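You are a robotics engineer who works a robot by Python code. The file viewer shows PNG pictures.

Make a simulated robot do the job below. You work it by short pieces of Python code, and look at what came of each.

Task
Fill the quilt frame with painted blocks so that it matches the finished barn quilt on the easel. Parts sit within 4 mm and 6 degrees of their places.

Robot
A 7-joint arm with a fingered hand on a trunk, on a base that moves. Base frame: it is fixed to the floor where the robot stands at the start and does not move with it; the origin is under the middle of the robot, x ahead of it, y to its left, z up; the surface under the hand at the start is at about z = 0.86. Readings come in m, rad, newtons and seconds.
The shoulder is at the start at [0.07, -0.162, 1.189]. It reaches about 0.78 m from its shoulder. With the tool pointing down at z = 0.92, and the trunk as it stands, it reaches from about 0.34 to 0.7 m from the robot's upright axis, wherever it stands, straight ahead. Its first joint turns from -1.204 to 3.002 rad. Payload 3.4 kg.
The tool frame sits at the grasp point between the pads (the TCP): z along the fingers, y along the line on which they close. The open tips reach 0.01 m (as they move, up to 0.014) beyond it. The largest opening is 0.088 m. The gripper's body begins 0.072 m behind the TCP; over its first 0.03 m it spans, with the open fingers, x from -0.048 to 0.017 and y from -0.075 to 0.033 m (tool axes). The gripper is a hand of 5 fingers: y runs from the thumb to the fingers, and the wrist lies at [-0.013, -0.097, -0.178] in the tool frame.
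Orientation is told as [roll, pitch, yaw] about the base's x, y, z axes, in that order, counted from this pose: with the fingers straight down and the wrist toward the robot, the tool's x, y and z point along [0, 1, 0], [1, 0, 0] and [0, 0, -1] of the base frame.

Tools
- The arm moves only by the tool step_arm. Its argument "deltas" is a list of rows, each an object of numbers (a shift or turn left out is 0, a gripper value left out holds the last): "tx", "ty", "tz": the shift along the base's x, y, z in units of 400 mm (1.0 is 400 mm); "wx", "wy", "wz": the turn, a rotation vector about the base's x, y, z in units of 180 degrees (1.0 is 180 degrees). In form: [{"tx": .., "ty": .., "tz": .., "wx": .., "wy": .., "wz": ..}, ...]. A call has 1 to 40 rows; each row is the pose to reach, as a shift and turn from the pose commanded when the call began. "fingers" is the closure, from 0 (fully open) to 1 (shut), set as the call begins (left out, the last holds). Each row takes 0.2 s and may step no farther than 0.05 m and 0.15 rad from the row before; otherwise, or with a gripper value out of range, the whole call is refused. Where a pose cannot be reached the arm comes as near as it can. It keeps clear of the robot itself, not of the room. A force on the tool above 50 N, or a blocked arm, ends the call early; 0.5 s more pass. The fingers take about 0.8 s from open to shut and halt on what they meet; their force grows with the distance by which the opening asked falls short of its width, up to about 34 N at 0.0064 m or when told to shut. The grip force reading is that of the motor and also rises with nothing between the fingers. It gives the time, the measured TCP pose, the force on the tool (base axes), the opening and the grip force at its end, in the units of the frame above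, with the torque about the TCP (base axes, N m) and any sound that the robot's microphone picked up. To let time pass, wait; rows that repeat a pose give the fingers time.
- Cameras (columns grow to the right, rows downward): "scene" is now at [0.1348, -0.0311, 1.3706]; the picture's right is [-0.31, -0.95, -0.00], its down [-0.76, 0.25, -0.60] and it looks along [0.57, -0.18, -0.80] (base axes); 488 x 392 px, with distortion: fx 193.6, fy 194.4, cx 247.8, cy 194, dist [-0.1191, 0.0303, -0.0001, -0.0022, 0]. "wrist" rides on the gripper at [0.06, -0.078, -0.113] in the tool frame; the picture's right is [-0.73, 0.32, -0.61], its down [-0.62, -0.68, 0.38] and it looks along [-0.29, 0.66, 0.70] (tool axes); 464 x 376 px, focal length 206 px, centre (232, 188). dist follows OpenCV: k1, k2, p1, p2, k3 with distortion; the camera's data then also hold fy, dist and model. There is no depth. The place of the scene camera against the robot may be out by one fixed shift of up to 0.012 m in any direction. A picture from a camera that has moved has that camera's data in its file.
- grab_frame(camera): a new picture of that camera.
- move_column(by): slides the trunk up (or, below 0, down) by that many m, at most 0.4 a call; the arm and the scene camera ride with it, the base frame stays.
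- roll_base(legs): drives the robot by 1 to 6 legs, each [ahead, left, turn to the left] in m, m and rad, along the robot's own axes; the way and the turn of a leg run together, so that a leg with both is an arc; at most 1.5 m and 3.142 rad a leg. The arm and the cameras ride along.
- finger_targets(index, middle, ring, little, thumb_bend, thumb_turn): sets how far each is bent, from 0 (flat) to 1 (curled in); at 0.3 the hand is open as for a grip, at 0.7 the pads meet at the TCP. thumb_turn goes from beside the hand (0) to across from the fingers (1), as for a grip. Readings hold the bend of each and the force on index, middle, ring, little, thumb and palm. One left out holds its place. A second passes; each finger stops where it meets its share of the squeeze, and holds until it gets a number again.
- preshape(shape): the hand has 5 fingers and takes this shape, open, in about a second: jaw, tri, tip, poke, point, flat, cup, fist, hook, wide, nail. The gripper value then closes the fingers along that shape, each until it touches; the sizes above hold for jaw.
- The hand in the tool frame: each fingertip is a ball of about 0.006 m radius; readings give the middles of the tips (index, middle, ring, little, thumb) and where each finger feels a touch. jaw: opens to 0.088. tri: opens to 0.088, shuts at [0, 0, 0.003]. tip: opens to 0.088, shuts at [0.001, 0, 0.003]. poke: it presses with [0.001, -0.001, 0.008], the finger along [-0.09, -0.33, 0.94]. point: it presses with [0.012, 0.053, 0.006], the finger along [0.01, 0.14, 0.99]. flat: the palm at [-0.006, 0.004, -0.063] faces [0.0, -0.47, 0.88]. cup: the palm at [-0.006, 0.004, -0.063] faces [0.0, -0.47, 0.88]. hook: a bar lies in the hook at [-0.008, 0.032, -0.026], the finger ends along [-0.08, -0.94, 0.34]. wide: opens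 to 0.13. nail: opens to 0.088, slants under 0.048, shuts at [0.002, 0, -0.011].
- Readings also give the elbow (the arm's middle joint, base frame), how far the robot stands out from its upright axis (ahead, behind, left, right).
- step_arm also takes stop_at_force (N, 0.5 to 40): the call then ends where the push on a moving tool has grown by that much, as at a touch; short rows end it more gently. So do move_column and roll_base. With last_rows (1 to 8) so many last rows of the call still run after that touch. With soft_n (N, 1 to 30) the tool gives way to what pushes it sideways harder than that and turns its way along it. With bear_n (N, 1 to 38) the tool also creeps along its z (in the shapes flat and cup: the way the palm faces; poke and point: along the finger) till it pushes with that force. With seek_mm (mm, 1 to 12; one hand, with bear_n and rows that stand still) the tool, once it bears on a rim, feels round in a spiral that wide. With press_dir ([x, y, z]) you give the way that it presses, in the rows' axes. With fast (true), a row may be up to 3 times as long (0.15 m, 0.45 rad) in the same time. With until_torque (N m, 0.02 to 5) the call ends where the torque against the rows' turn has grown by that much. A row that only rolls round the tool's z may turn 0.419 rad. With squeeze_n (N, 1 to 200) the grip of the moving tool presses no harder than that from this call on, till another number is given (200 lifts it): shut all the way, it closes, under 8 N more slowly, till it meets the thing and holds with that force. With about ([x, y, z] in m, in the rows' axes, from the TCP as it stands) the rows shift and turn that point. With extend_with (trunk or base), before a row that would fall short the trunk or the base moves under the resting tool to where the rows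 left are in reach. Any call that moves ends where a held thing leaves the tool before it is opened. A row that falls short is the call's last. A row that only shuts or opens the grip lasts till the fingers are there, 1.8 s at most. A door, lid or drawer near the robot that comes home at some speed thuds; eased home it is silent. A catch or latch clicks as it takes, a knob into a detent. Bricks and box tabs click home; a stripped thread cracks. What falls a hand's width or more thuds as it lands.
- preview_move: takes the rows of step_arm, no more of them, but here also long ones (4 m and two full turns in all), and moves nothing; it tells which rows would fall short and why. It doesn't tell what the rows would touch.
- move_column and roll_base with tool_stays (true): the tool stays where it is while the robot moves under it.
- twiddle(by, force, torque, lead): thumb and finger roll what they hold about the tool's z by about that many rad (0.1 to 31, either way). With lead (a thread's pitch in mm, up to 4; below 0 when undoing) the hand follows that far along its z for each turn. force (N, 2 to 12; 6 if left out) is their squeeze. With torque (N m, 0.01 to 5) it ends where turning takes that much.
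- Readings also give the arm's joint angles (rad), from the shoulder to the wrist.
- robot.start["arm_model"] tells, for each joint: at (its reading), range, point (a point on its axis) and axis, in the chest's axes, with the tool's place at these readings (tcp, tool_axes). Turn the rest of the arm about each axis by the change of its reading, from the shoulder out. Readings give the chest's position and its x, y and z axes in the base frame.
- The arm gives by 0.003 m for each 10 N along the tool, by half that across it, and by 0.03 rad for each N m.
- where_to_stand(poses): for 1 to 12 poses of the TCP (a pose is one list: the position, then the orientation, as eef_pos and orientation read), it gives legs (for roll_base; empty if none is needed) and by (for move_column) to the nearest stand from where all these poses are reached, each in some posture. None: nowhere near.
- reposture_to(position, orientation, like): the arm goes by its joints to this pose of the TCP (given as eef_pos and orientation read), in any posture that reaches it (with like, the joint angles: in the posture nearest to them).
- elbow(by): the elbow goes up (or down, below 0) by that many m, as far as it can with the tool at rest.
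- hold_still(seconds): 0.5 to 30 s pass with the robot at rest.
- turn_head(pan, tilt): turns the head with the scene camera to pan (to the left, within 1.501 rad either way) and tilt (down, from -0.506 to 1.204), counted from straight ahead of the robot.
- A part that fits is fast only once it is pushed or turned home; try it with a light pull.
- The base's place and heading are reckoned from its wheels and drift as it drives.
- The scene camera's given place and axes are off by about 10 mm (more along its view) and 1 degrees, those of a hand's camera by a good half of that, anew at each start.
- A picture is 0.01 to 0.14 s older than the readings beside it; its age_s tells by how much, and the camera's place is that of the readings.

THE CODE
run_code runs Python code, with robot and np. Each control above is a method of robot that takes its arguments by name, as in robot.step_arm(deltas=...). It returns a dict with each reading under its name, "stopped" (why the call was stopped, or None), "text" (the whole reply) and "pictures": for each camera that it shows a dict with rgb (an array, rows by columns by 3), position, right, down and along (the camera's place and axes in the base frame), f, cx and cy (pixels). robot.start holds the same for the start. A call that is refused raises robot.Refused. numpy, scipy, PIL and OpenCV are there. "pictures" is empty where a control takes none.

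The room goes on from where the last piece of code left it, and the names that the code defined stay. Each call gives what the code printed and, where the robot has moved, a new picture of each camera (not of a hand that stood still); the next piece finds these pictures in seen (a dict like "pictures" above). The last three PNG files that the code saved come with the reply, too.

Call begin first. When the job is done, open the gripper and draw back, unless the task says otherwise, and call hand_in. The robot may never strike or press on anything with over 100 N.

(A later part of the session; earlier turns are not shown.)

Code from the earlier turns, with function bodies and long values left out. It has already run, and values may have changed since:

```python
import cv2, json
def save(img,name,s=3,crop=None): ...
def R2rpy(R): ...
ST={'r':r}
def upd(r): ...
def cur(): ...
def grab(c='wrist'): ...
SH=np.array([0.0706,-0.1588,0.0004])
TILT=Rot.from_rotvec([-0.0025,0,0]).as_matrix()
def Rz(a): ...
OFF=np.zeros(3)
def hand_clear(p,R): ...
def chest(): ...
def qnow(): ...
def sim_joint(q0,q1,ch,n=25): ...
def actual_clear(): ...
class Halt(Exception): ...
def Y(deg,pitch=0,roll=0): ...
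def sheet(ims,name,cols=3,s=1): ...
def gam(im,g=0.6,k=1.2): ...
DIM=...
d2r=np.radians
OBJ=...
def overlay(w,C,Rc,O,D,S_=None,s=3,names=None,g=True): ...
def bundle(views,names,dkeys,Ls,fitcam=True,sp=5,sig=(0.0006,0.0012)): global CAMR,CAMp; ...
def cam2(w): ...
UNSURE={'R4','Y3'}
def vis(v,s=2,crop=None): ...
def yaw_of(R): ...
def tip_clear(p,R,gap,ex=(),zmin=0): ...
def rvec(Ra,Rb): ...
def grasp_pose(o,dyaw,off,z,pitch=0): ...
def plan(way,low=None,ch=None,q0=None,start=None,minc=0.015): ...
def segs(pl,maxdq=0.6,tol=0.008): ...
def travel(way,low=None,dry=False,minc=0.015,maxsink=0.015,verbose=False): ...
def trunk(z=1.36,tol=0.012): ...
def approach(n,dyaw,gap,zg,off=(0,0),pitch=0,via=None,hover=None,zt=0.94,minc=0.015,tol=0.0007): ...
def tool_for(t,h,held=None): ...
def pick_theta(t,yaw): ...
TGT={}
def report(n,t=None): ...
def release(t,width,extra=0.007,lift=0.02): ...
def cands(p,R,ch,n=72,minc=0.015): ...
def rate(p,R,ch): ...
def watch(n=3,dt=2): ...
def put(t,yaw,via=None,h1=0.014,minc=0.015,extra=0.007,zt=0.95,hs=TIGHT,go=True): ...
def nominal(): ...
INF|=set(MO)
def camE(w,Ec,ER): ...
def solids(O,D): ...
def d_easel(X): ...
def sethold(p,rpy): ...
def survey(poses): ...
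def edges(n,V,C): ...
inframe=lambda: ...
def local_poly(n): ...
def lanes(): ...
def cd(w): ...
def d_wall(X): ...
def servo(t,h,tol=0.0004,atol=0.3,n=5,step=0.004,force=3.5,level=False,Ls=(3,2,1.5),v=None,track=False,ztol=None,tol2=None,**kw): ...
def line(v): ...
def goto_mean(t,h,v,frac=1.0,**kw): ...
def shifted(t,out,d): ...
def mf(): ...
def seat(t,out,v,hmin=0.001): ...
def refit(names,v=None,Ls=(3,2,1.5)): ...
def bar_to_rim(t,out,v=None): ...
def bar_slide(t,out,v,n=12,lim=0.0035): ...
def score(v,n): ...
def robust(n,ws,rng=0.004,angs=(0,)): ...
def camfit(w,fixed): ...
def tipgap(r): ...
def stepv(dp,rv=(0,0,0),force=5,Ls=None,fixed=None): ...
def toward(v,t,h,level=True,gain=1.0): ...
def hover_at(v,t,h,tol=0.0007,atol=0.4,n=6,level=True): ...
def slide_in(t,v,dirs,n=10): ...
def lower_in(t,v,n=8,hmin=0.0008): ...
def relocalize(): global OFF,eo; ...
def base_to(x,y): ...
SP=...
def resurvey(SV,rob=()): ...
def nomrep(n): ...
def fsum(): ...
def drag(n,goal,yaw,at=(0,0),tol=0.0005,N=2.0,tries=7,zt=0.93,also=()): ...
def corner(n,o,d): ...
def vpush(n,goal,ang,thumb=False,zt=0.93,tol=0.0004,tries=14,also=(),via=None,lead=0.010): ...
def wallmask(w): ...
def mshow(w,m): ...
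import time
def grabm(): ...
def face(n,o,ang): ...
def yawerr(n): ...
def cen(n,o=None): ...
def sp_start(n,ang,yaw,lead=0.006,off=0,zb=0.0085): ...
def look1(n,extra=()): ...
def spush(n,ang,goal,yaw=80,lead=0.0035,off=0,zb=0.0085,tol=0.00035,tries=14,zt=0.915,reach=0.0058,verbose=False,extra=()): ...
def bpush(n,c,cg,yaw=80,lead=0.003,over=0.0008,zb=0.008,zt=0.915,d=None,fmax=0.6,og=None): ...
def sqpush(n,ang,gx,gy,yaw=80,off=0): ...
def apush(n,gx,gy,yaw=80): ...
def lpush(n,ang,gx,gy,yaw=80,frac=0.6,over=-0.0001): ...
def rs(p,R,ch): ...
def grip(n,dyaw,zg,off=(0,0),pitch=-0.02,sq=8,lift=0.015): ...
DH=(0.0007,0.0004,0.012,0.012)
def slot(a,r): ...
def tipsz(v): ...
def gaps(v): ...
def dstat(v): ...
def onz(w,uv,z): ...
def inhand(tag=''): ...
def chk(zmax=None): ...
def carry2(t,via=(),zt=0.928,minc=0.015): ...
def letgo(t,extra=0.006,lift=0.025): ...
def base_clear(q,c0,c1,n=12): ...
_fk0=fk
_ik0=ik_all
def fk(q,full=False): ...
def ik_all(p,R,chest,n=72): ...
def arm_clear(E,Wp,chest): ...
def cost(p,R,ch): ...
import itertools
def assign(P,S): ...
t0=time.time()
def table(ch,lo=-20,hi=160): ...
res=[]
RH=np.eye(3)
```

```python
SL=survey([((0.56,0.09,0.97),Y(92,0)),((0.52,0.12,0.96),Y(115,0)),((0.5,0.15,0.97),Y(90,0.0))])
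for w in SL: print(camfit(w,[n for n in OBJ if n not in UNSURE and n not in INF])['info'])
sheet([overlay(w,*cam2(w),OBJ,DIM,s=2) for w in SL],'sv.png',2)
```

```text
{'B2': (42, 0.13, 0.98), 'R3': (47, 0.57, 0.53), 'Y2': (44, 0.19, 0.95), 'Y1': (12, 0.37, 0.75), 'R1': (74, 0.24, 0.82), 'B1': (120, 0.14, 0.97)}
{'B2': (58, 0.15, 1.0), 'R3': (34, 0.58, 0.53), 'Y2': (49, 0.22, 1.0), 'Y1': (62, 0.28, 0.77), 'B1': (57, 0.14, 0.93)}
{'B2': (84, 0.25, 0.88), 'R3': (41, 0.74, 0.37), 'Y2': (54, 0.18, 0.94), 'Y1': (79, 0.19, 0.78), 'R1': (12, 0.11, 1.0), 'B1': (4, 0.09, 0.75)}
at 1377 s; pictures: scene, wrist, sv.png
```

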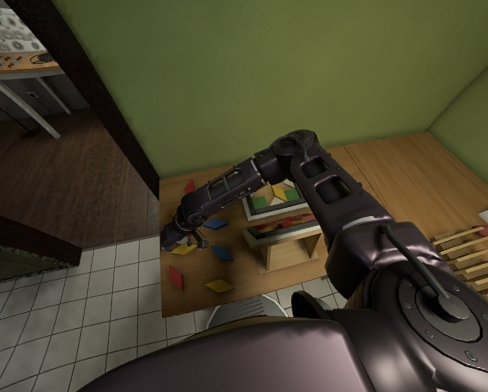

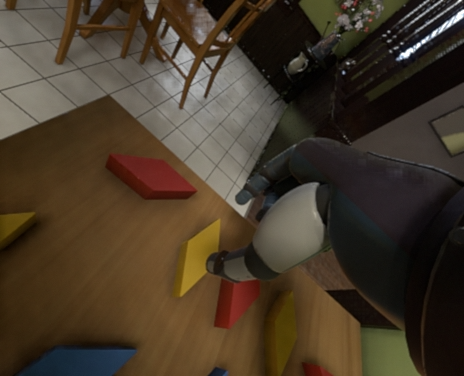

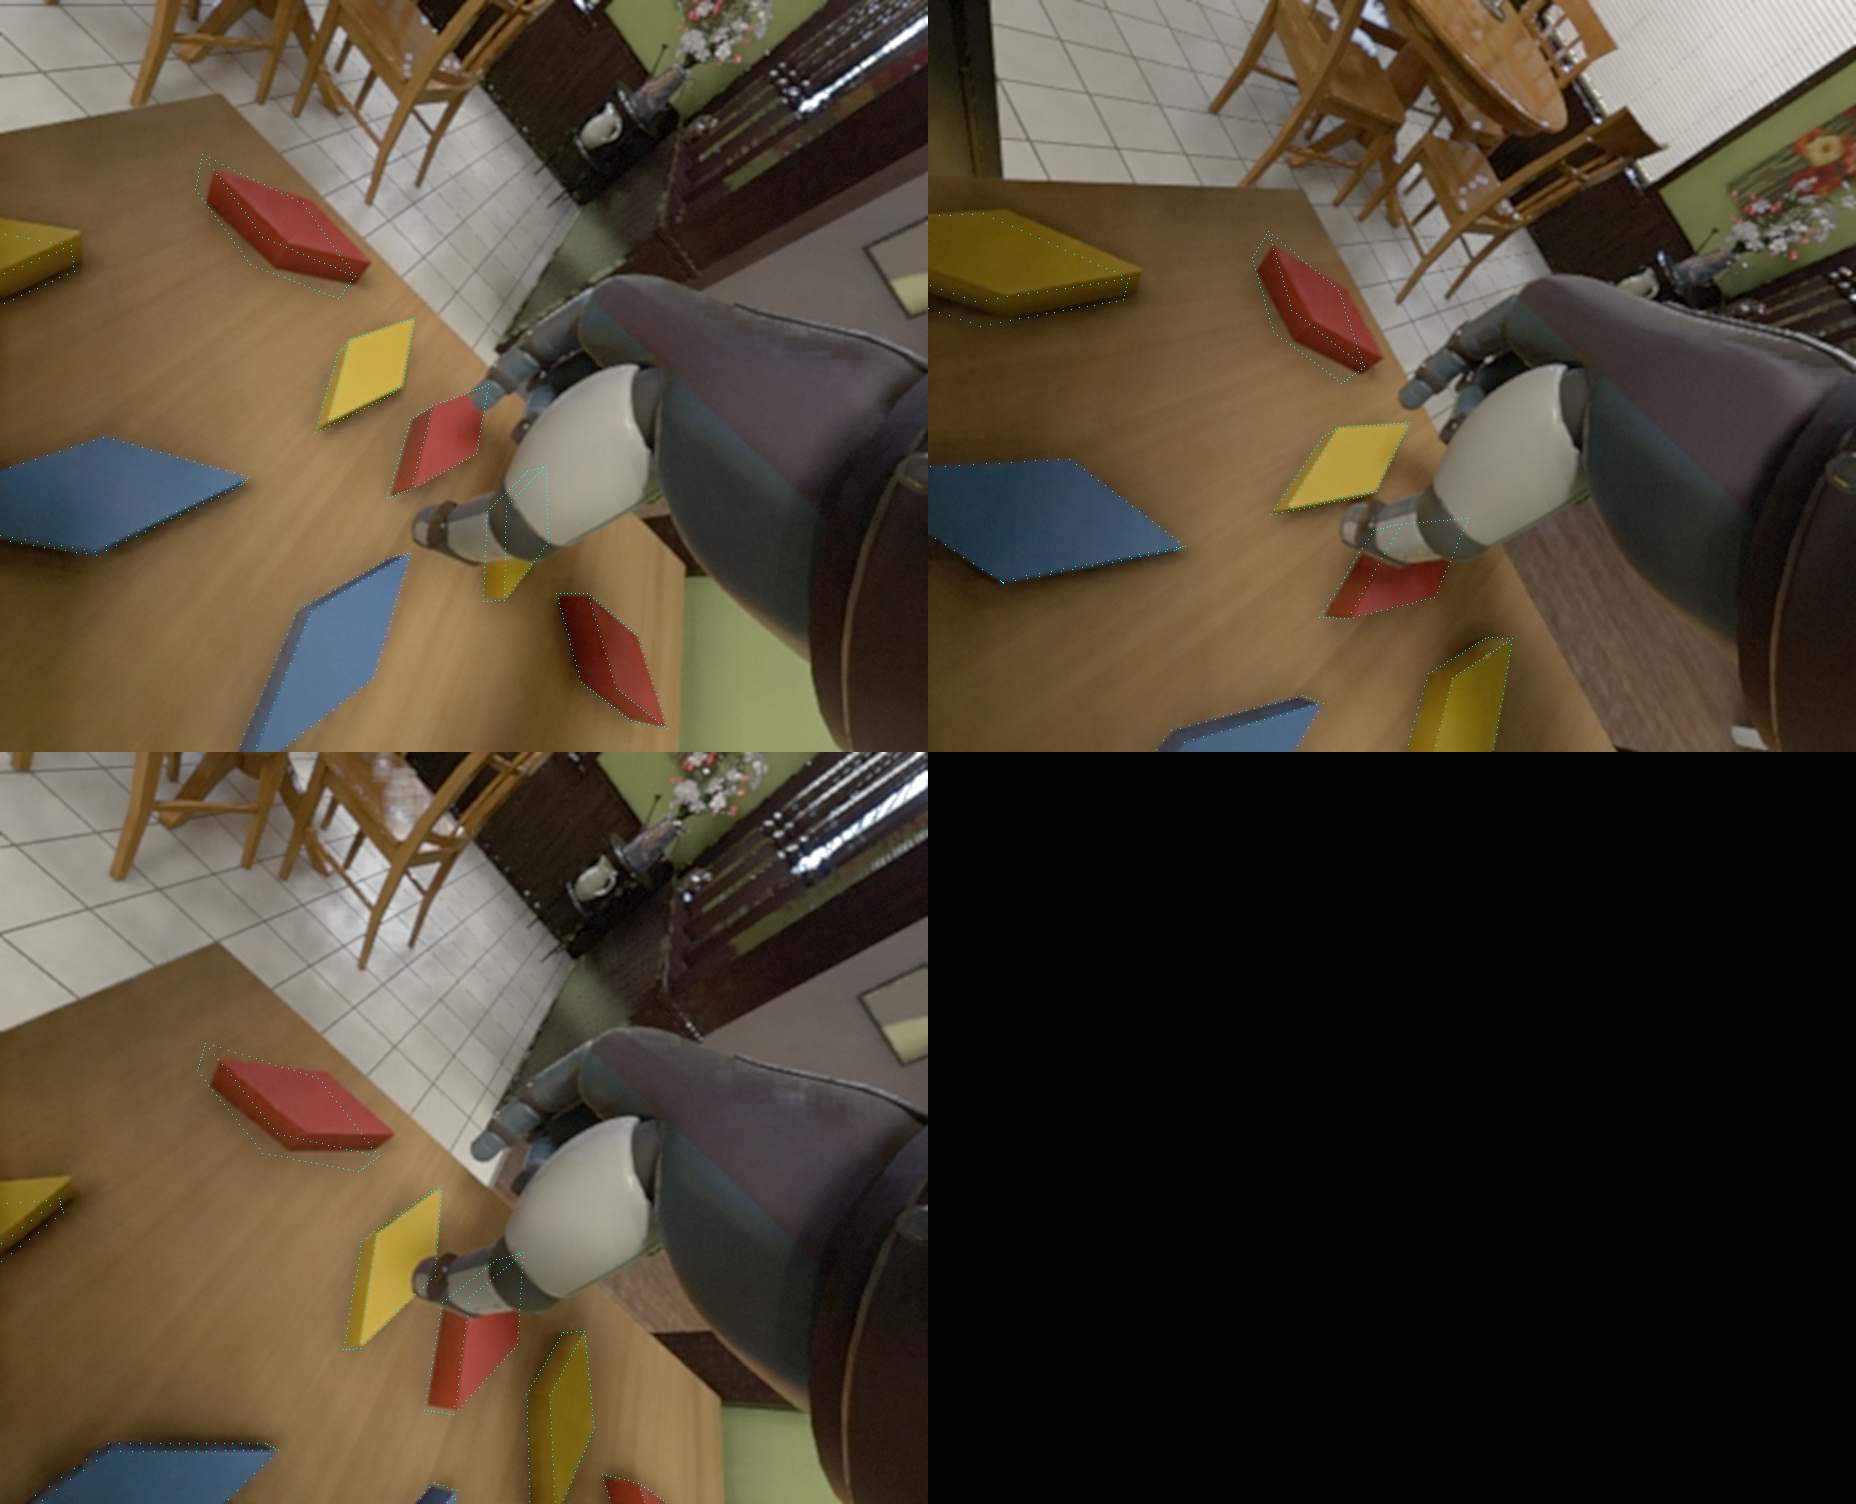

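```python
def from_corners(w,uvs,h):
    P=np.array([onz(w,np.array(u)/2,DIM['zt']+h) for u in uvs]); return P
P=from_corners(SL[0],[(214,169),(303,197),(370,265),(276,240)],0.027); print(P.round(4)); d=P[2]-P[0]; OBJ['R4']=np.r_[P.mean(0),np.arctan2(d[1],d[0])]
P=from_corners(SL[1],[(213,271),(78,210),(78,291)],0.0195); print(P.round(4)); c=(P[1]+P[2])/2; d=P[0]-c; OBJ['Y3']=np.r_[c,np.arctan2(d[1],d[0])]
for n in ('R4','Y3','R3'): robust(n,SL,0.002); print(n,OBJ[n],np.degrees(OBJ[n][2]))
UNSURE.clear()
SS,rs_,sd=bundle(SL,['R4','Y3','R3','Y1','Y2','B1','B2'],[],[2.5,2,1.5],fitcam=False,sp=3)
for n in ['R4','Y3','R3','Y1','Y2','B1','B2']: print(n,OBJ[n],np.degrees(OBJ[n][2]).round(1))
sheet([overlay(w,*cam2(w),OBJ,DIM,s=2) for w in SL[:2]],'sv.png',2)
for dy in (67.5,-67.5,112.5,-112.5):
    p,R=grasp_pose(OBJ['Y3'],dy,(0,0),0.875,-0.02); print(dy,round(np.degrees(yaw_of(R))),np.round(hand_clear(p,R),3),rate(p,R,chest()))
```

```text
[[0.3893 0.185 ]
 [0.4253 0.2173]
 [0.4821 0.2132]
 [0.4375 0.176 ]]
[[0.3881 0.1102]
 [0.35   0.0735]
 [0.3871 0.0587]]
R4 [0.435  0.2005 0.3205] 18.36599182857693
Y3 [0.3688 0.0656 1.1893] 68.14075205586234
R3 [0.5883 0.1565 1.4249] 81.63849639736435
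2.5 1258 mad 0.115
2 1256 mad 0.111
1.5 1237 mad 0.108
R4 [0.4353 0.2001 0.321 ] 18.4
Y3 [0.369  0.065  1.1884] 68.1
R3 [0.589  0.1561 1.4211] 81.4
Y1 [0.6697 0.1397 1.5353] 88.0
Y2 [0.5249 0.1607 1.5426] 88.4
B1 [0.589  0.0308 1.3552] 77.6
B2 [0.4735 0.0326 0.716 ] 41.0
67.5 136 [0.001 0.368] [None, (1.33, [1.3, 0.3, -2.3, 2.0, 1.6, -0.5, -1.0])]
-67.5 1 [0.083 0.452] [(0.14, [-0.4, 0.1, -0.8, 2.0, -0.8, -1.1, 0.9]), (0.72, [-0.5, 0.1, -0.8, 2.2, -0.8, -1.3, 0.7])]
112.5 -179 [0.03  0.353] [(1.32, [1.2, 0.0, -2.3, 1.5, 2.0, -0.9, -1.9]), (0.28, [1.3, 0.1, -2.2, 1.8, 1.9, -1.0, -1.7])]
-112.5 -44 [0.08 0.46] [None, None]
at 1377 s; pictures: sv.png
```

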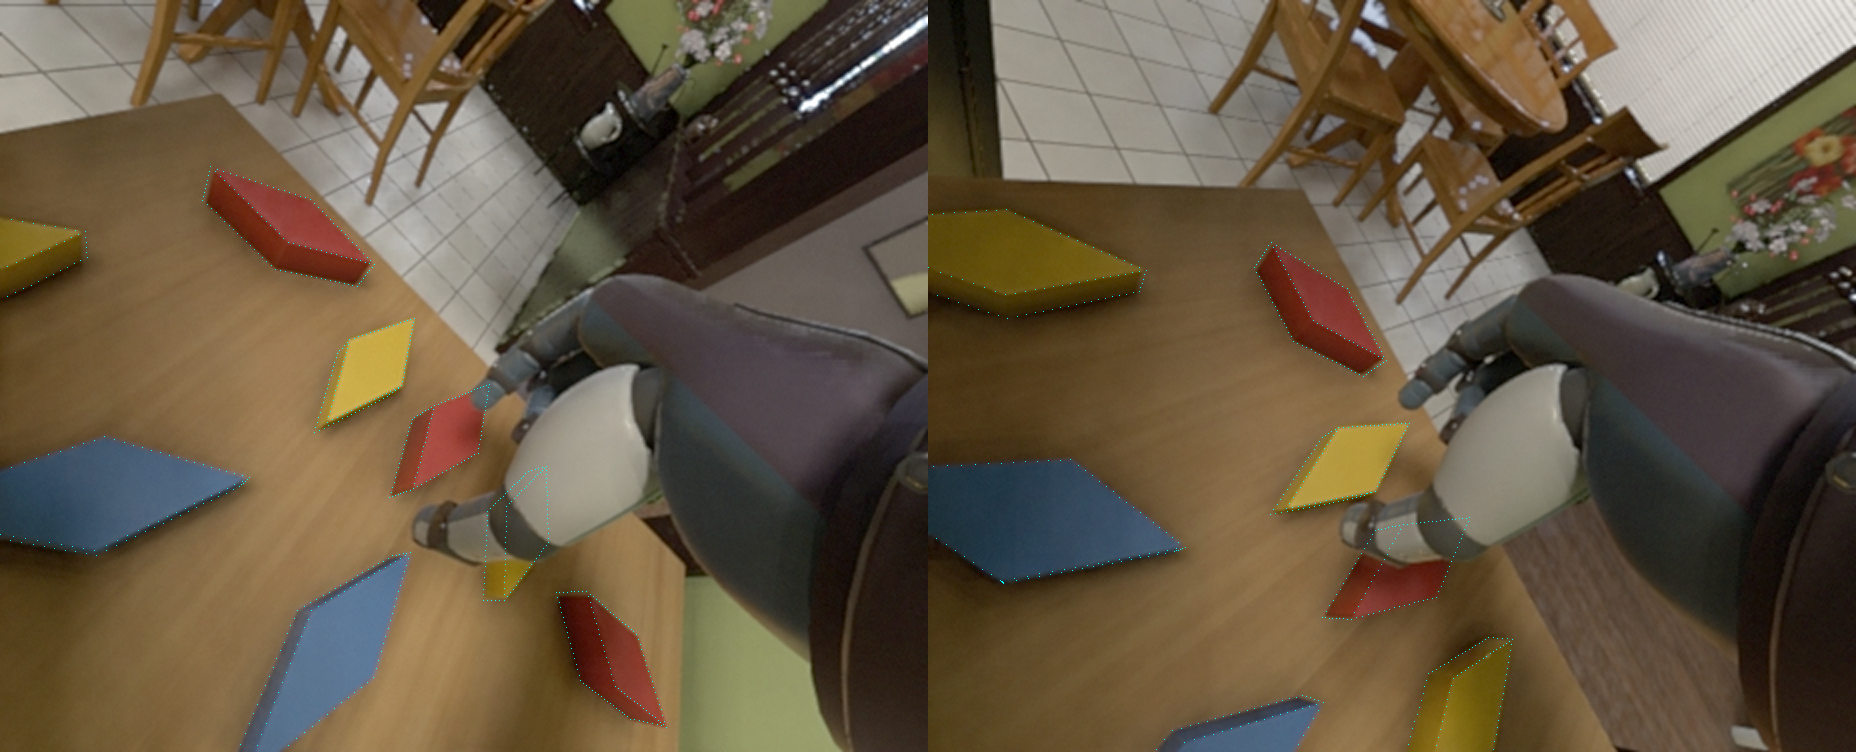

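```python
def table(ch,lo=-20,hi=160):
    P={};S={}
    for n in ['Y1','Y2','Y3','R1','R2','R3','R4']:
        for dy in (67.5,-67.5,112.5,-112.5):
            p,R=grasp_pose(OBJ[n],dy,(0,0),0.875 if n[0]=='Y' else 0.882,-0.02); yw=round((np.degrees(yaw_of(R))+90)%360-90)
            P.setdefault((n,int(np.sign((dy+90)%180-90))),[]).append((round(float(cost(p,R,ch)),2) if 10<yw<190 else 9,yw,dy))
    for a in (22.5,112.5,292.5,-22.5,67.5,157.5,247.5):
        t=slot(a,53)
        for dy in (67.5,-67.5,112.5,-112.5):
            p,R=grasp_pose(t,dy,(0,0),0.893,-0.02); yw=round(np.degrees(yaw_of(R)))
            S.setdefault((a,int(np.sign((dy+90)%180-90))),[]).append((round(float(cost(p,R,ch)),2) if lo<yw<hi else 9,yw,dy))
    return {k:min(x) for k,x in P.items()},{k:min(x) for k,x in S.items()}
res=[]
for x,y in [(0.19,-0.045),(0.16,0.0),(0.13,0.035),(0.21,-0.09),(0.175,-0.02),(0.19,-0.09),(0.17,-0.06)]:
    for hd in (20,30,40,50):
        for z in (1.335,1.37,1.41):
            RH=Rz(d2r(hd)); PS=table((x,y,z)); A_=assign(*PS); res.append((round(sum(i[0] for i in A_),2),x,y,hd,z,A_,PS))
RH=np.eye(3); res.sort(key=lambda r:r[0])
for r_ in res[:10]: print(r_[:5],[round(i[0],2) for i in r_[5]])
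for i in res[0][5]: print(i)
print(res[0][6])
```

```text
(0.17, 0.21, -0.09, 40, 1.41) [0.04, 0.0, 0.05, 0.0, 0.0, 0.08, 0.0]
(0.23, 0.21, -0.09, 50, 1.41) [0.11, 0.0, 0.05, 0.0, 0.0, 0.06, 0.01]
(0.23, 0.19, -0.09, 40, 1.41) [0.04, 0.0, 0.07, 0.01, 0.0, 0.11, 0.0]
(0.25, 0.21, -0.09, 30, 1.335) [0.02, 0.0, 0.12, 0.0, 0.0, 0.0, 0.11]
(0.27, 0.21, -0.09, 40, 1.37) [0.04, 0.0, 0.04, 0.0, 0.0, 0.19, 0.0]
(0.27, 0.19, -0.09, 50, 1.41) [0.01, 0.0, 0.1, 0.0, 0.0, 0.16, 0.0]
(0.29, 0.19, -0.09, 30, 1.335) [0.01, 0.01, 0.12, 0.0, 0.03, 0.1, 0.02]
(0.3, 0.19, -0.09, 40, 1.37) [0.04, 0.0, 0.05, 0.0, 0.0, 0.21, 0.0]
(0.36, 0.19, -0.045, 30, 1.37) [0.11, 0.0, 0.11, 0.0, 0.0, 0.02, 0.12]
(0.36, 0.21, -0.09, 30, 1.37) [0.01, 0.05, 0.15, 0.0, 0.0, 0.1, 0.05]
(0.04, 'Y1', 112.5, (0.0, 20, -67.5), (0.04, 42, -67.5))
(0.0, 'Y2', 22.5, (0.0, 156, 67.5), (0.0, 87, 67.5))
(0.05, 'Y3', 292.5, (0.04, 181, 112.5), (0.01, 42, 112.5))
(0.0, 'R1', -22.5, (0.0, 88, 112.5), (0.0, 87, 112.5))
(0.0, 'R2', 67.5, (0.0, 115, 112.5), (0.0, -3, -67.5))
(0.08, 'R3', 247.5, (0.0, 149, 67.5), (0.08, 132, -112.5))
(0.0, 'R4', 157.5, (0.0, 131, 112.5), (0.0, 87, -67.5))
({('Y1', 1): (9, -25, -112.5), ('Y1', -1): (0.0, 20, -67.5), ('Y2', 1): (0.0, 156, 67.5), ('Y2', -1): (0.91, 21, -67.5), ('Y3', 1): (9, -44, -112.5), ('Y3', -1): (0.04, 181, 112.5), ('R1', 1): (0.0, 43, 67.5), ('R1', -1): (0.0, 88, 112.5), ('R2', 1): (0.0, 70, 67.5), ('R2', -1): (0.0, 115, 112.5), ('R3', 1): (0.0, 149, 67.5), ('R3', -1): (0.32, 14, -67.5), ('R4', 1): (0.03, 86, 67.5), ('R4', -1): (0.0, 131, 112.5)}, {(22.5, 1): (0.0, 87, 67.5), (22.5, -1): (9, -48, -67.5), (112.5, 1): (0.08, -3, -112.5), (112.5, -1): (0.04, 42, -67.5), (292.5, 1): (0.0, -3, 67.5), (292.5, -1): (0.01, 42, 112.5), (-22.5, 1): (0.01, 42, 67.5), (-22.5, -1): (0.0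, 87, 112.5), (67.5, 1): (0.01, 132, 67.5), (67.5, -1): (0.0, -3, -67.5), (157.5, 1): (0.09, 42, -112.5), (157.5, -1): (0.0, 87, -67.5), (247.5, 1): (0.08, 132, -112.5), (247.5, -1): (0.07, -3, 112.5)})
at 1377 s; pictures: none, as the robot has not moved
```

```python
def setRH():
    global RH
    ax=np.array(ST['r']['chest axes'][0]); RH=Rz(np.arctan2(ax[1],ax[0])); return np.degrees(np.arctan2(ax[1],ax[0]))
def turn_clear(q,ch,h0,h1):
    global RH
    keep=RH; o=[]
    for h in np.linspace(h0,h1,10): RH=Rz(d2r(h)); o.append(sim_joint(q,q,ch,2)[0])
    RH=keep; o=np.array(o); return o[:,3:].min(0).round(3),o[-1,:3].round(3)
def base_to(x,y):
    c=chest(); d=RH.T@np.array([x-c[0],y-c[1],0]); r=upd(robot.roll_base(legs=[[float(d[0]),float(d[1]),0]])); print(r['stopped'],r['robot x, y, heading'],chest(),round(setRH(),2))
    if r['stopped']: raise Halt(r['stopped'])
travel([(np.array([0.62,0.10,1.02]),Y(75,-0.02))]); trunk(1.395); q=qnow(); c0=chest(); c1=np.array([0.14,-0.09,c0[2]])
print(q,actual_clear(),base_clear(q,c0,c1),turn_clear(q,c1,0,38))
```

```text
[ 1.293  0.375 -1.861  1.478  1.475 -0.508 -0.223] (np.float64(0.1394261296994603), np.float64(0.1274290348840627), np.float64(0.202273114732353)) [0.089 0.193 0.139] (array([0.089, 0.193, 0.146]), array([0.481, 0.256, 1.02 ]))
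at 1379 s; pictures: scene, wrist
```

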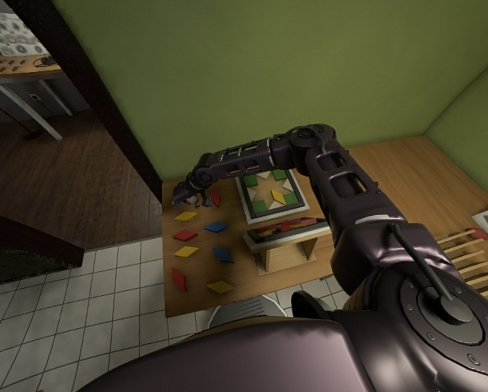

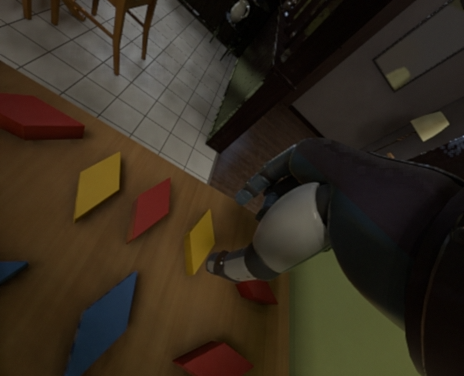

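```python
base_to(0.14,-0.09)
r=upd(robot.roll_base(legs=[[0,0,float(d2r(38))]])); print(r['stopped'],r['robot x, y, heading'],chest(),setRH(),r['stands out'])
print('fk check',(fk(qnow())[0]+chest()-cur()[0]).round(4),rvec(fk(qnow())[1],cur()[1]).round(3))
travel([(np.array([0.58,0.10,0.97]),Y(95,-0.02))])
v=relocalize(); v=relocalize(); a=vis(v,2)
travel([(np.array([0.46,0.13,1.0]),Y(170,-0.02))]); w=grab(); save(np.hstack([a,cv2.resize(gam(w['rgb']),None,fx=2,fy=2)]),'v.png',1)
```

```text
None [0.1387, -0.0874, 0.013] [ 0.1413 -0.0915  1.3935] 0.37
None [0.1385, -0.086, 0.656] [ 0.1405 -0.0885  1.3933] 37.77296690753898 [0.538, 0.261, 0.261, 0.321]
fk check [-0.0004  0.002  -0.0015] [0.004 0.002 0.   ]
reloc [0.4 0.4 0.1] [-0.06  0.01  0.18] {'B2': (90, 0.19, 0.91), 'R3': (44, 0.15, 1.0), 'R4': (90, 0.12, 0.94), 'Y2': (42, 0.11, 0.88), 'Y1': (18, 0.11, 0.72), 'Y3': (15, 0.28, 0.87), 'R1': (62, 0.21, 0.94), 'B1': (89, 0.08, 1.0)}
map moved
reloc [-0.   0.1  0.2] [-0.1   0.03  0.  ] {'B2': (90, 0.19, 0.93), 'R3': (45, 0.16, 1.0), 'R4': (91, 0.13, 0.96), 'Y2': (40, 0.12, 0.95), 'Y1': (19, 0.08, 0.79), 'Y3': (14, 0.26, 0.93), 'R1': (60, 0.21, 0.95), 'B1': (89, 0.08, 1.0)}
at 1390 s; pictures: scene, wrist, v.png
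```

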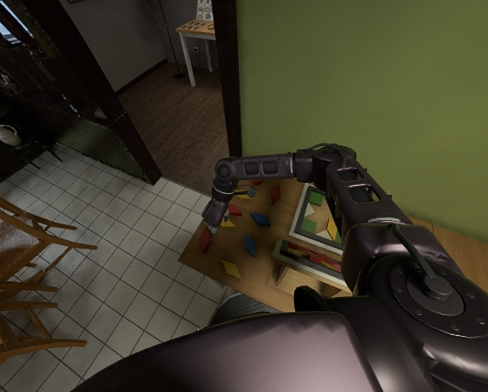

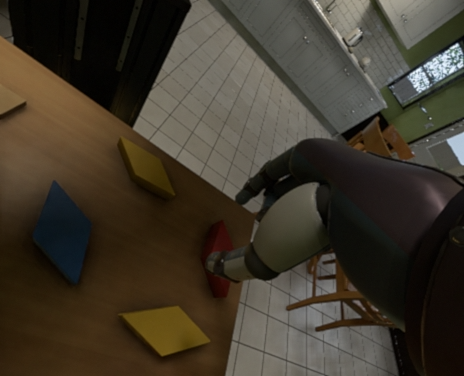

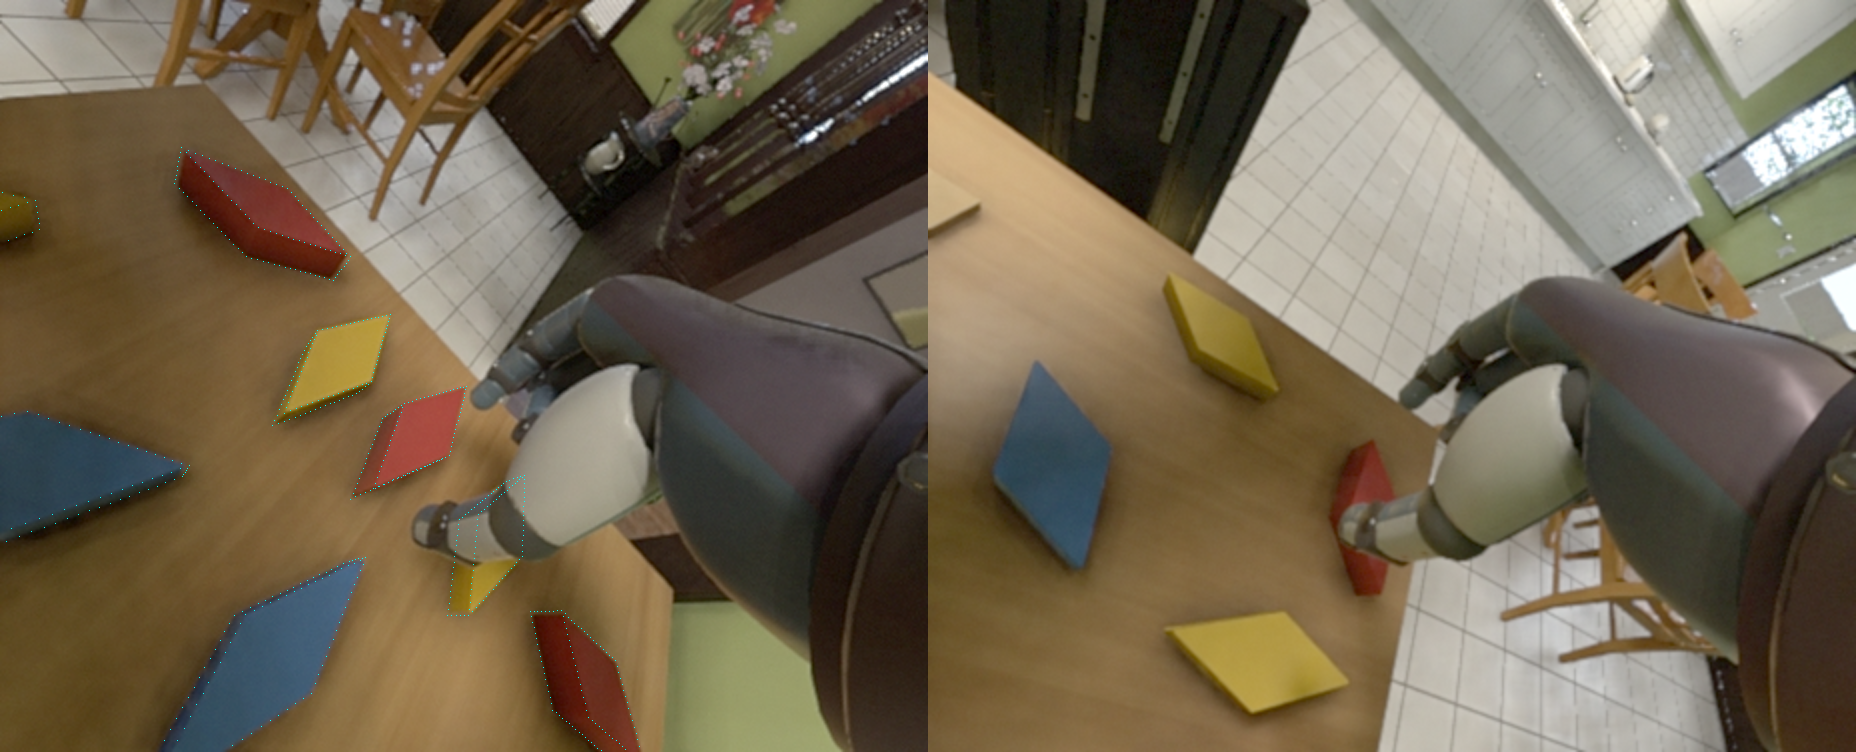

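```python
q=qnow(); print(base_clear(q,chest(),chest()+[0.06,0,0]))
base_to(0.20,-0.09)
travel([(np.array([0.62,0.05,0.97]),Y(110,-0.02)),(np.array([0.70,-0.12,0.96]),Y(80,-0.1)),(np.array([0.72,-0.27,0.95]),Y(80,-0.3))])
v=relocalize(); v=relocalize(); print(actual_clear())
SV=survey(SP[3:]); resurvey(SV)
```

```text
[0.133 0.204 0.142]
None [0.196, -0.088, 0.658] [ 0.199  -0.0894  1.3954] 37.71
reloc [0.5 1.  0. ] [-0.05 -0.04  0.11] {'K3': (58, 0.3, 0.88), 'K1': (104, 0.06, 0.96), 'T2': (22, 0.26, 0.86), 'G3': (49, 0.26, 0.98), 'G2': (60, 0.13, 0.93), 'F': (109, 0.23, 0.91), 'G1': (31, 0.07, 1.0), 'R2': (47, 0.23, 0.85), 'T4': (57, 0.37, 0.82), 'T3': (58, 0.14, 0.98), 'K4': (125, 0.21, 0.9), 'T1': (40, 0.17, 0.9), 'K2': (146, 0.33, 0.82), 'Y4': (127, 0.22, 0.91), 'G4': (77, 0.18, 0.97)}
reloc [ 0.5  1.  -0. ] [-0.06 -0.03  0.1 ] {'K3': (59, 0.33, 0.8), 'K1': (104, 0.08, 0.96), 'T2': (22, 0.25, 0.91), 'G3': (49, 0.25, 0.98), 'G2': (58, 0.11, 0.97), 'F': (110, 0.24, 0.91), 'G1': (31, 0.09, 1.0), 'R2': (47, 0.22, 0.85), 'T4': (56, 0.37, 0.88), 'T3': (58, 0.16, 0.97), 'K4': (125, 0.2, 0.9), 'T1': (40, 0.13, 0.95), 'K2': (146, 0.33, 0.82), 'Y4': (126, 0.22, 0.93), 'G4': (77, 0.16, 0.95)}
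(np.float64(0.11057546661100354), np.float64(0.16281428727424524), np.float64(0.08296054945125271))
2.5 3108 mad 0.121
2 3091 mad 0.116
1.5 3068 mad 0.112
F [ 0.6855 -0.2307 -0.0508]
Y4 at [-49.7 -19.9] off nominal [-1.8 -0.1] |1.9| mm -0.6 deg 243 0.16
G1 at [-69.4 -69.1] off nominal [-1.8 -1.5] |2.3| mm -0.2 deg 133 0.16
G2 at [-69.5  68.5] off nominal [-1.9  0.9] |2.1| mm 0.1 deg 107 0.11
G3 at [69.3 69. ] off nominal [1.7 1.4] |2.2| mm 0.1 deg 189 0.11
G4 at [ 69.  -69.1] off nominal [ 1.4 -1.5] |2.1| mm 0.1 deg 83 0.18
T1 at [-76.7   0. ] off nominal [-0.9  0.1] |0.9| mm -0.7 deg 136 0.14
T2 at [77.6  0.2] off nominal [1.8 0.2] |1.8| mm 0.0 deg 101 0.11
T3 at [ -0.2 -77.5] off nominal [-0.3 -1.7] |1.8| mm -0.1 deg 153 0.08
T4 at [ 0.2 77.7] off nominal [0.2 1.9] |1.9| mm 0.1 deg 190 0.09
K1 at [ -9.1 106.6] off nominal [0.9 1. ] |1.3| mm -0.0 deg 405 0.14
K2 at [-106.9   -9.9] off nominal [-1.3  0.1] |1.3| mm -0.2 deg 242 0.28
K3 at [106.2   9.7] off nominal [ 0.6 -0.3] |0.7| mm -0.1 deg 233 0.11
K4 at [   9.5 -106.4] off nominal [-0.5 -0.8] |1.0| mm 0.1 deg 287 0.15
at 1408 s; pictures: scene, wrist
```

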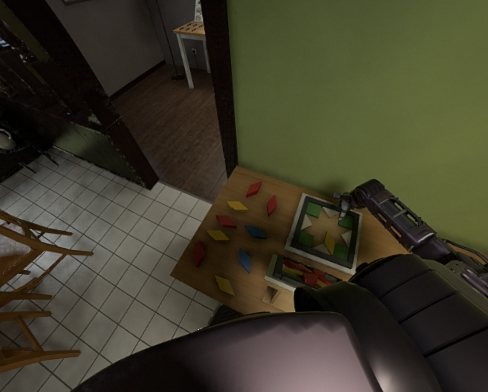

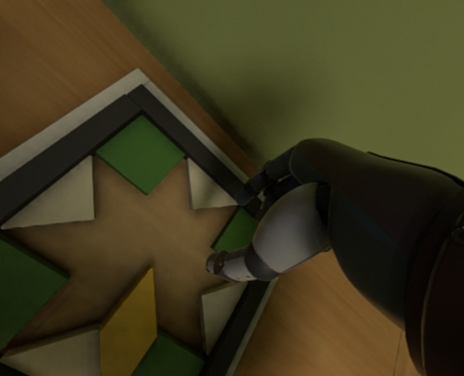

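```python
def remap(SV):
    global OFF
    d=np.mean([w['dx'][:2] for w in SV],0); yaw=np.mean([w['dx'][5] for w in SV]); C=np.mean([cam2(w)[0][:2] for w in SV],0); M=Rz(-yaw)[:2,:2]
    for D_ in (OBJ,TGT):
        for n,o in D_.items():
            if n=='F' or n in INF: D_[n]=np.r_[M@(o[:2]-C)+C-d,o[2]-yaw]
    print('remap',(d*1000).round(1),np.degrees(yaw).round(2))
print([ (w['dx'][:3]*1000).round(1) for w in SV]); remap(SV)
def dpick(n,dyaw,via=(),zt=0.94):
    zg=DIM['zt']+DIM['h'+n[0]]-0.0065+0.003
    p,R=grasp_pose(OBJ[n],dyaw,(0,0),zg,-0.02); print('tip clear',tip_clear(p,R,0.05,[n]),np.round(hand_clear(p,R),3))
    approach(n,dyaw,0.050,zg,pitch=-0.02,via=[(np.array(a,float),b) for a,b in via],zt=zt)
    grip(n,dyaw,zg,sq=6,lift=0.012); return chk()
v=dpick('Y1',-67.5,via=[((0.70,-0.05,0.95),Y(55,-0.02))])
```

```text
[array([-0.7, -0.3,  0.1]), array([ 0.2, -0.2,  0.3]), array([0.5, 0.5, 0.5])]
remap [-0. -0.] -0.0
tip clear [(0.0259, 'R1'), (0.033, 'R3')] [0.144 0.153]
 appr Y1 (84, 0.18, 0.92) [  0.8  -0.3 -45.2] [-0.16 -0.2   0.02]
 appr Y1 (75, 0.28, 0.77) [ 1.2 -0.6 -0.6] [0.14 0.29 0.33]
 appr Y1 (76, 0.38, 0.79) [ 0.2 -0.8 -0.1] [ 0.09  0.24 -0.47]
 appr Y1 (73, 0.2, 0.82) [-0.3  0.4  0.4] [-0.18 -0.52 -0.23]
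 appr Y1 (70, 0.19, 0.87) [-1.2 -0.4  0.5] [ 0.08  0.03 -0.2 ]
 appr Y1 (79, 0.22, 0.77) [-0.3 -0.5  0.2] [ 0.08 -0.07  0.37]
 down None [0.6695 0.1388 0.8768] [0.  0.1 0. ] [0.1, 0.1, -0.4] [ 0.2 -0.4]
 down None [0.6696 0.1386 0.8747] [0.1 0.  0. ] [-0.2, -0.4, -0.6] [ 0.1 -0.1]
 closed 0.0339 0.0349 6.1 [5.9 0.1 6. ] [-0.5, 0.0, 0.0] moved [-1.   0.2] 0.7 (69, 0.24, 0.88) [[-0.0002, 0.0181, 0.0027], None, None, None, [0.0003, -0.0196, 0.0026]]
 held0 p=[ 1.  -0.7 15.4] rpy=[ 0.9  0.3 68.1]
 tips over table [13.1 13. ] in block [[7.6, -21.1], [-10.5, 22.2]]
 held1 p=[ 0.9 -0.6 15.6] rpy=[ 1.  -0.3 68.5] (67, 0.13, 0.97) [6.1 0.1 6. ]
  chk [ 0.8 -0.5 16.1] [ 1.4 -0.8 68.6] [6.1 0.1 6. ] depth 6.4 (68, 0.12, 0.96)
at 1428 s; pictures: scene, wrist, pick.png
```

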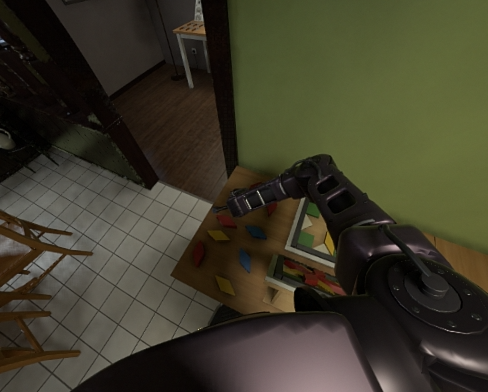

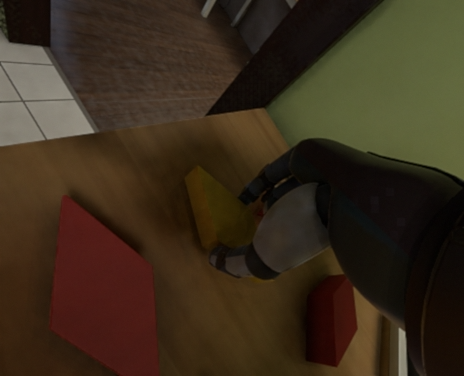

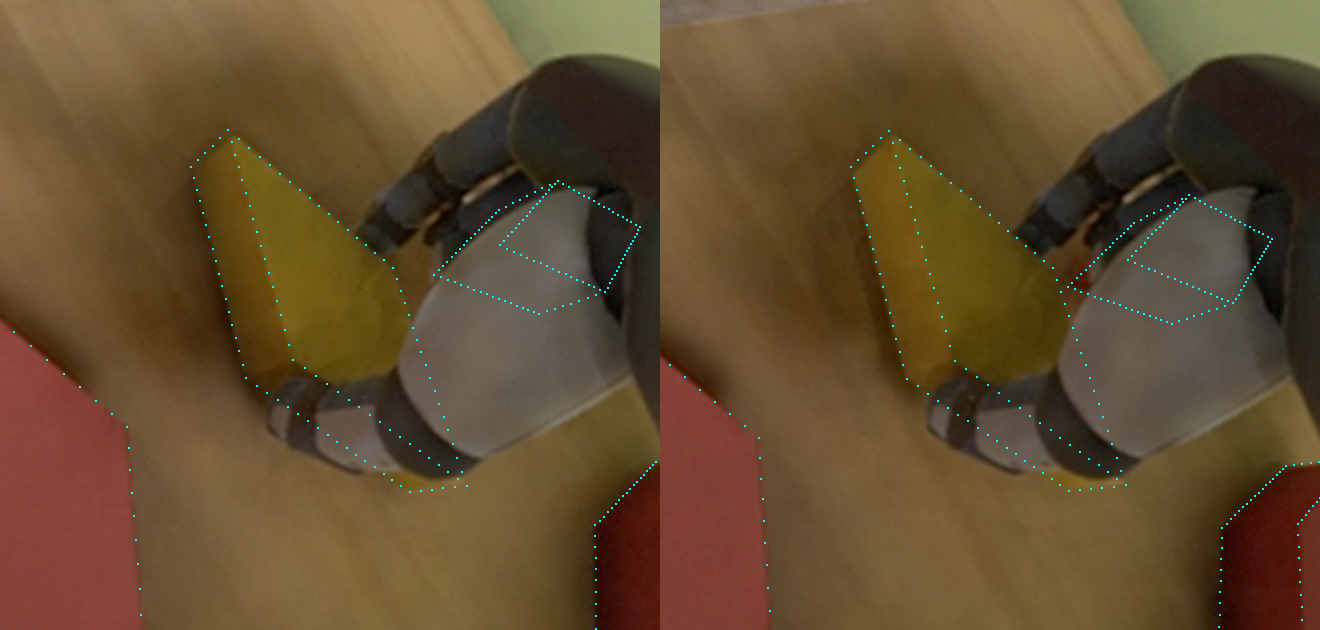

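```python
def dhover(A,yaw,r,via=(),inw=0.004,h=0.016,zt=0.928):
    t=pick_theta(slot(A,r),yaw); ST['t']=t; out=np.array([np.cos(d2r(A)+OBJ['F'][2]),np.sin(d2r(A)+OBJ['F'][2])]); ST['out']=out; ST['t1']=shifted(t,out,-inw)
    print('tool yaw',np.degrees(yaw_of(tool_for(t,0)[1])).round(1))
    carry2(ST['t1'],via=via,zt=zt)
    v=servo(ST['t1'],h+0.006,tol=0.0012,atol=0.8,step=0.008,hsig=DH,n=3,ztol=0.0015)
    v=servo(ST['t1'],h,tol=0.0007,atol=0.5,step=0.004,hsig=DH,v=v,ztol=0.001); dstat(v); save(vis(v,2),'v.png',1); return v
v=dhover(112.5,42,53.9,via=[((0.69,-0.02,0.928),Y(32,-0.02))])
```

```text
tool yaw 41.2
Traceback (most recent call last):
  File "code147", line 7, in <module>
    v=dhover(112.5,42,53.9,via=[((0.69,-0.02,0.928),Y(32,-0.02))])
  File "code147", line 4, in dhover
    carry2(ST['t1'],via=via,zt=zt)
    ~~~~~~^^^^^^^^^^^^^^^^^^^^^^^^
  File "code130", line 11, in carry2
    if max(s['sink'] for s in sg)>0.007 or min(s['clear'] for s in sg)<minc-0.005: raise Halt('joint path unsafe %s'%[(round(s['dq'],2),round(s['sink'],3),round(s['clear'],3)) for s in sg])
                                                                                   ^^^^^^^^^^^^^^^^^^^^^^^^^^^^^^^^^^^^^^^^^^^^^^^^^^^^^^^^^^^^^^^^^^^^^^^^^^^^^^^^^^^^^^^^^^^^^^^^^^^^^^^^^^
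Halt: joint path unsafe [(np.float64(0.3), np.float64(0.0), np.float64(0.116)), (np.float64(0.29), np.float64(0.0), np.float64(0.113)), (np.float64(0.36), np.float64(0.005), np.float64(0.097)), (np.float64(0.39), np.float64(0.004), np.float64(0.08)), (np.float64(0.48), np.float64(0.007), np.float64(0.074)), (np.float64(0.35), np.float64(0.002), np.float64(0.071))]
at 1428 s; pictures: none, as the robot has not moved
```

```python
def carry2(t,via=(),zt=0.928,minc=0.015,dry=False):
    p,R=tool_for(t,0); pc,Rc=cur()
    way=([(np.r_[pc[:2],zt],Rc)] if pc[2]<zt-0.006 else [])+[(np.array(a,float),b) for a,b in via]+[(np.r_[p[:2],zt],R)]
    pl=plan(way,(p,R),minc=minc); sg=segs(pl,tol=0.005); rep=[(float(round(s['dq'],2)),float(round(s['sink'],3)),float(round(s['clear'],3))) for s in sg]
    if dry: print(rep,pl['qlow'].round(2),round(pl['cost'],2)); return
    if max(s['sink'] for s in sg)>0.007 or min(s['clear'] for s in sg)<minc-0.005: raise Halt('joint path unsafe %s'%rep)
    for i,s in enumerate(sg):
        if s['dq']<0.004: continue
        r=upd(robot.reposture_to(position=s['p'].tolist(),orientation=R2rpy(s['R']).tolist(),like=s['q'].tolist()))
        if r['stopped'] or np.linalg.norm(cur()[0]-s['p'])>0.008 or abs(qnow()-s['q']).max()>0.7: raise Halt(f"travel {r['stopped']} {qnow()} {s['q']}")
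        v=chk()
    return v
v=dhover(112.5,42,53.9,via=[((0.69,-0.02,0.928),Y(32,-0.02))])
```

```text
tool yaw 41.2
  chk [ 0.9 -0.4 16.2] [ 1.2 -0.5 68.4] [5.9 0.  6. ] depth 6.3 (65, 0.11, 1.0)
  chk [ 1.2 -0.  16.9] [ 0.7 -1.3 66.9] [5.9 0.  5.8] depth 5.6 (73, 0.14, 0.93)
  chk [ 0.8 -0.5 16.2] [ 1.1 -0.3 68.5] [5.9 0.  6. ] depth 6.3 (69, 0.11, 0.91)
  chk [ 1.6 -0.4 16.1] [ 0.9 -0.5 67.3] [6.1 0.1 5.9] depth 6.4 (67, 0.15, 0.87)
  chk [ 0.9 -0.6 16.1] [ 1.   0.4 68.3] [6.2 0.  6.1] depth 6.4 (65, 0.09, 1.0)
  chk [ 0.7 -0.5 16.4] [ 0.   0.5 68.1] [5.8 0.  5.9] depth 6.1 (60, 0.1, 0.98)
  chk [ 0.7 -0.5 16.6] [-0.2 -0.  68.4] [5.8 0.  5.9] depth 5.9 (66, 0.12, 0.98)
  chk [ 1.7 -0.4 16. ] [ 0.  -0.5 66.7] [6.  0.1 6.1] depth 6.5 (65, 0.11, 0.92)
  servo h=22.0 [ -0.9  -0.6 -19. ] 1.41 tilt [-1.  -0.5] hand [ 1.6 -0.4 16. ] (66, 0.12, 0.94) [6.  0.1 6.1] [0.0, 0.9, -0.3]
  servo h=22.0 [-0.4  0.3  0.7] -1.11 tilt [-1.3  0.6] hand [ 0.8 -0.6 16.4] (66, 0.14, 0.97) [5.9 0.  5.9] [-0.1, -0.4, -0.1]
  servo h=22.0 [ 1.1  0.4 -0.2] 0.85 tilt [-1.1 -0.2] hand [ 1.3 -0.3 16.3] (65, 0.12, 0.97) [6.2 0.  6.1] [0.2, 0.7, -0.7]
  servo h=22.0 [-0.1 -0.8  0.5] -1.21 tilt [-1.2  0.5] hand [ 0.7 -0.6 16.4] (65, 0.17, 0.97) [5.9 0.  5.9] [0.5, -0.7, -0.8]
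  servo h=16.0 [-0.1 -0.8 -5.5] -1.21 tilt [-1.2  0.5] hand [ 0.7 -0.6 16.4] (65, 0.17, 0.97) [5.9 0.  5.9] [0.5, -0.7, -0.8]
  servo h=16.0 [-0.   0.5 -0.7] 1.0 tilt [-1.1 -0.1] hand [ 0.9 -0.4 16.3] (72, 0.15, 0.89) [6.  0.1 6.2] [0.1, 0.8, -0.1]
  servo h=16.0 [ 0.3  0.3 -0.1] -0.98 tilt [-1.1  0.3] hand [ 0.7 -0.6 16.3] (67, 0.17, 0.93) [5.8 0.1 5.8] [0.7, -0.1, -0.1]
  servo h=16.0 [-0.2 -0.8 -0.3] 0.79 tilt [-1.1  0.4] hand [ 0.8 -0.5 16.4] (69, 0.15, 0.91) [6.1 0.  6.1] [-0.4, 0.2, 0.1]
  servo h=16.0 [0.4 0.4 0.1] -0.05 tilt [-1.1  0.2] hand [ 1.  -0.5 16.3] (67, 0.17, 0.96) [6.1 0.1 6. ] [0.1, 0.4, 0.1]
   tips clear [12.4, 24.5] gaps {'Y4': 2.7, 'G2': 4.2, 'T4': 2.7, 'K1': 4.6} h 15.9
at 1446 s; pictures: scene, wrist, v.png
```

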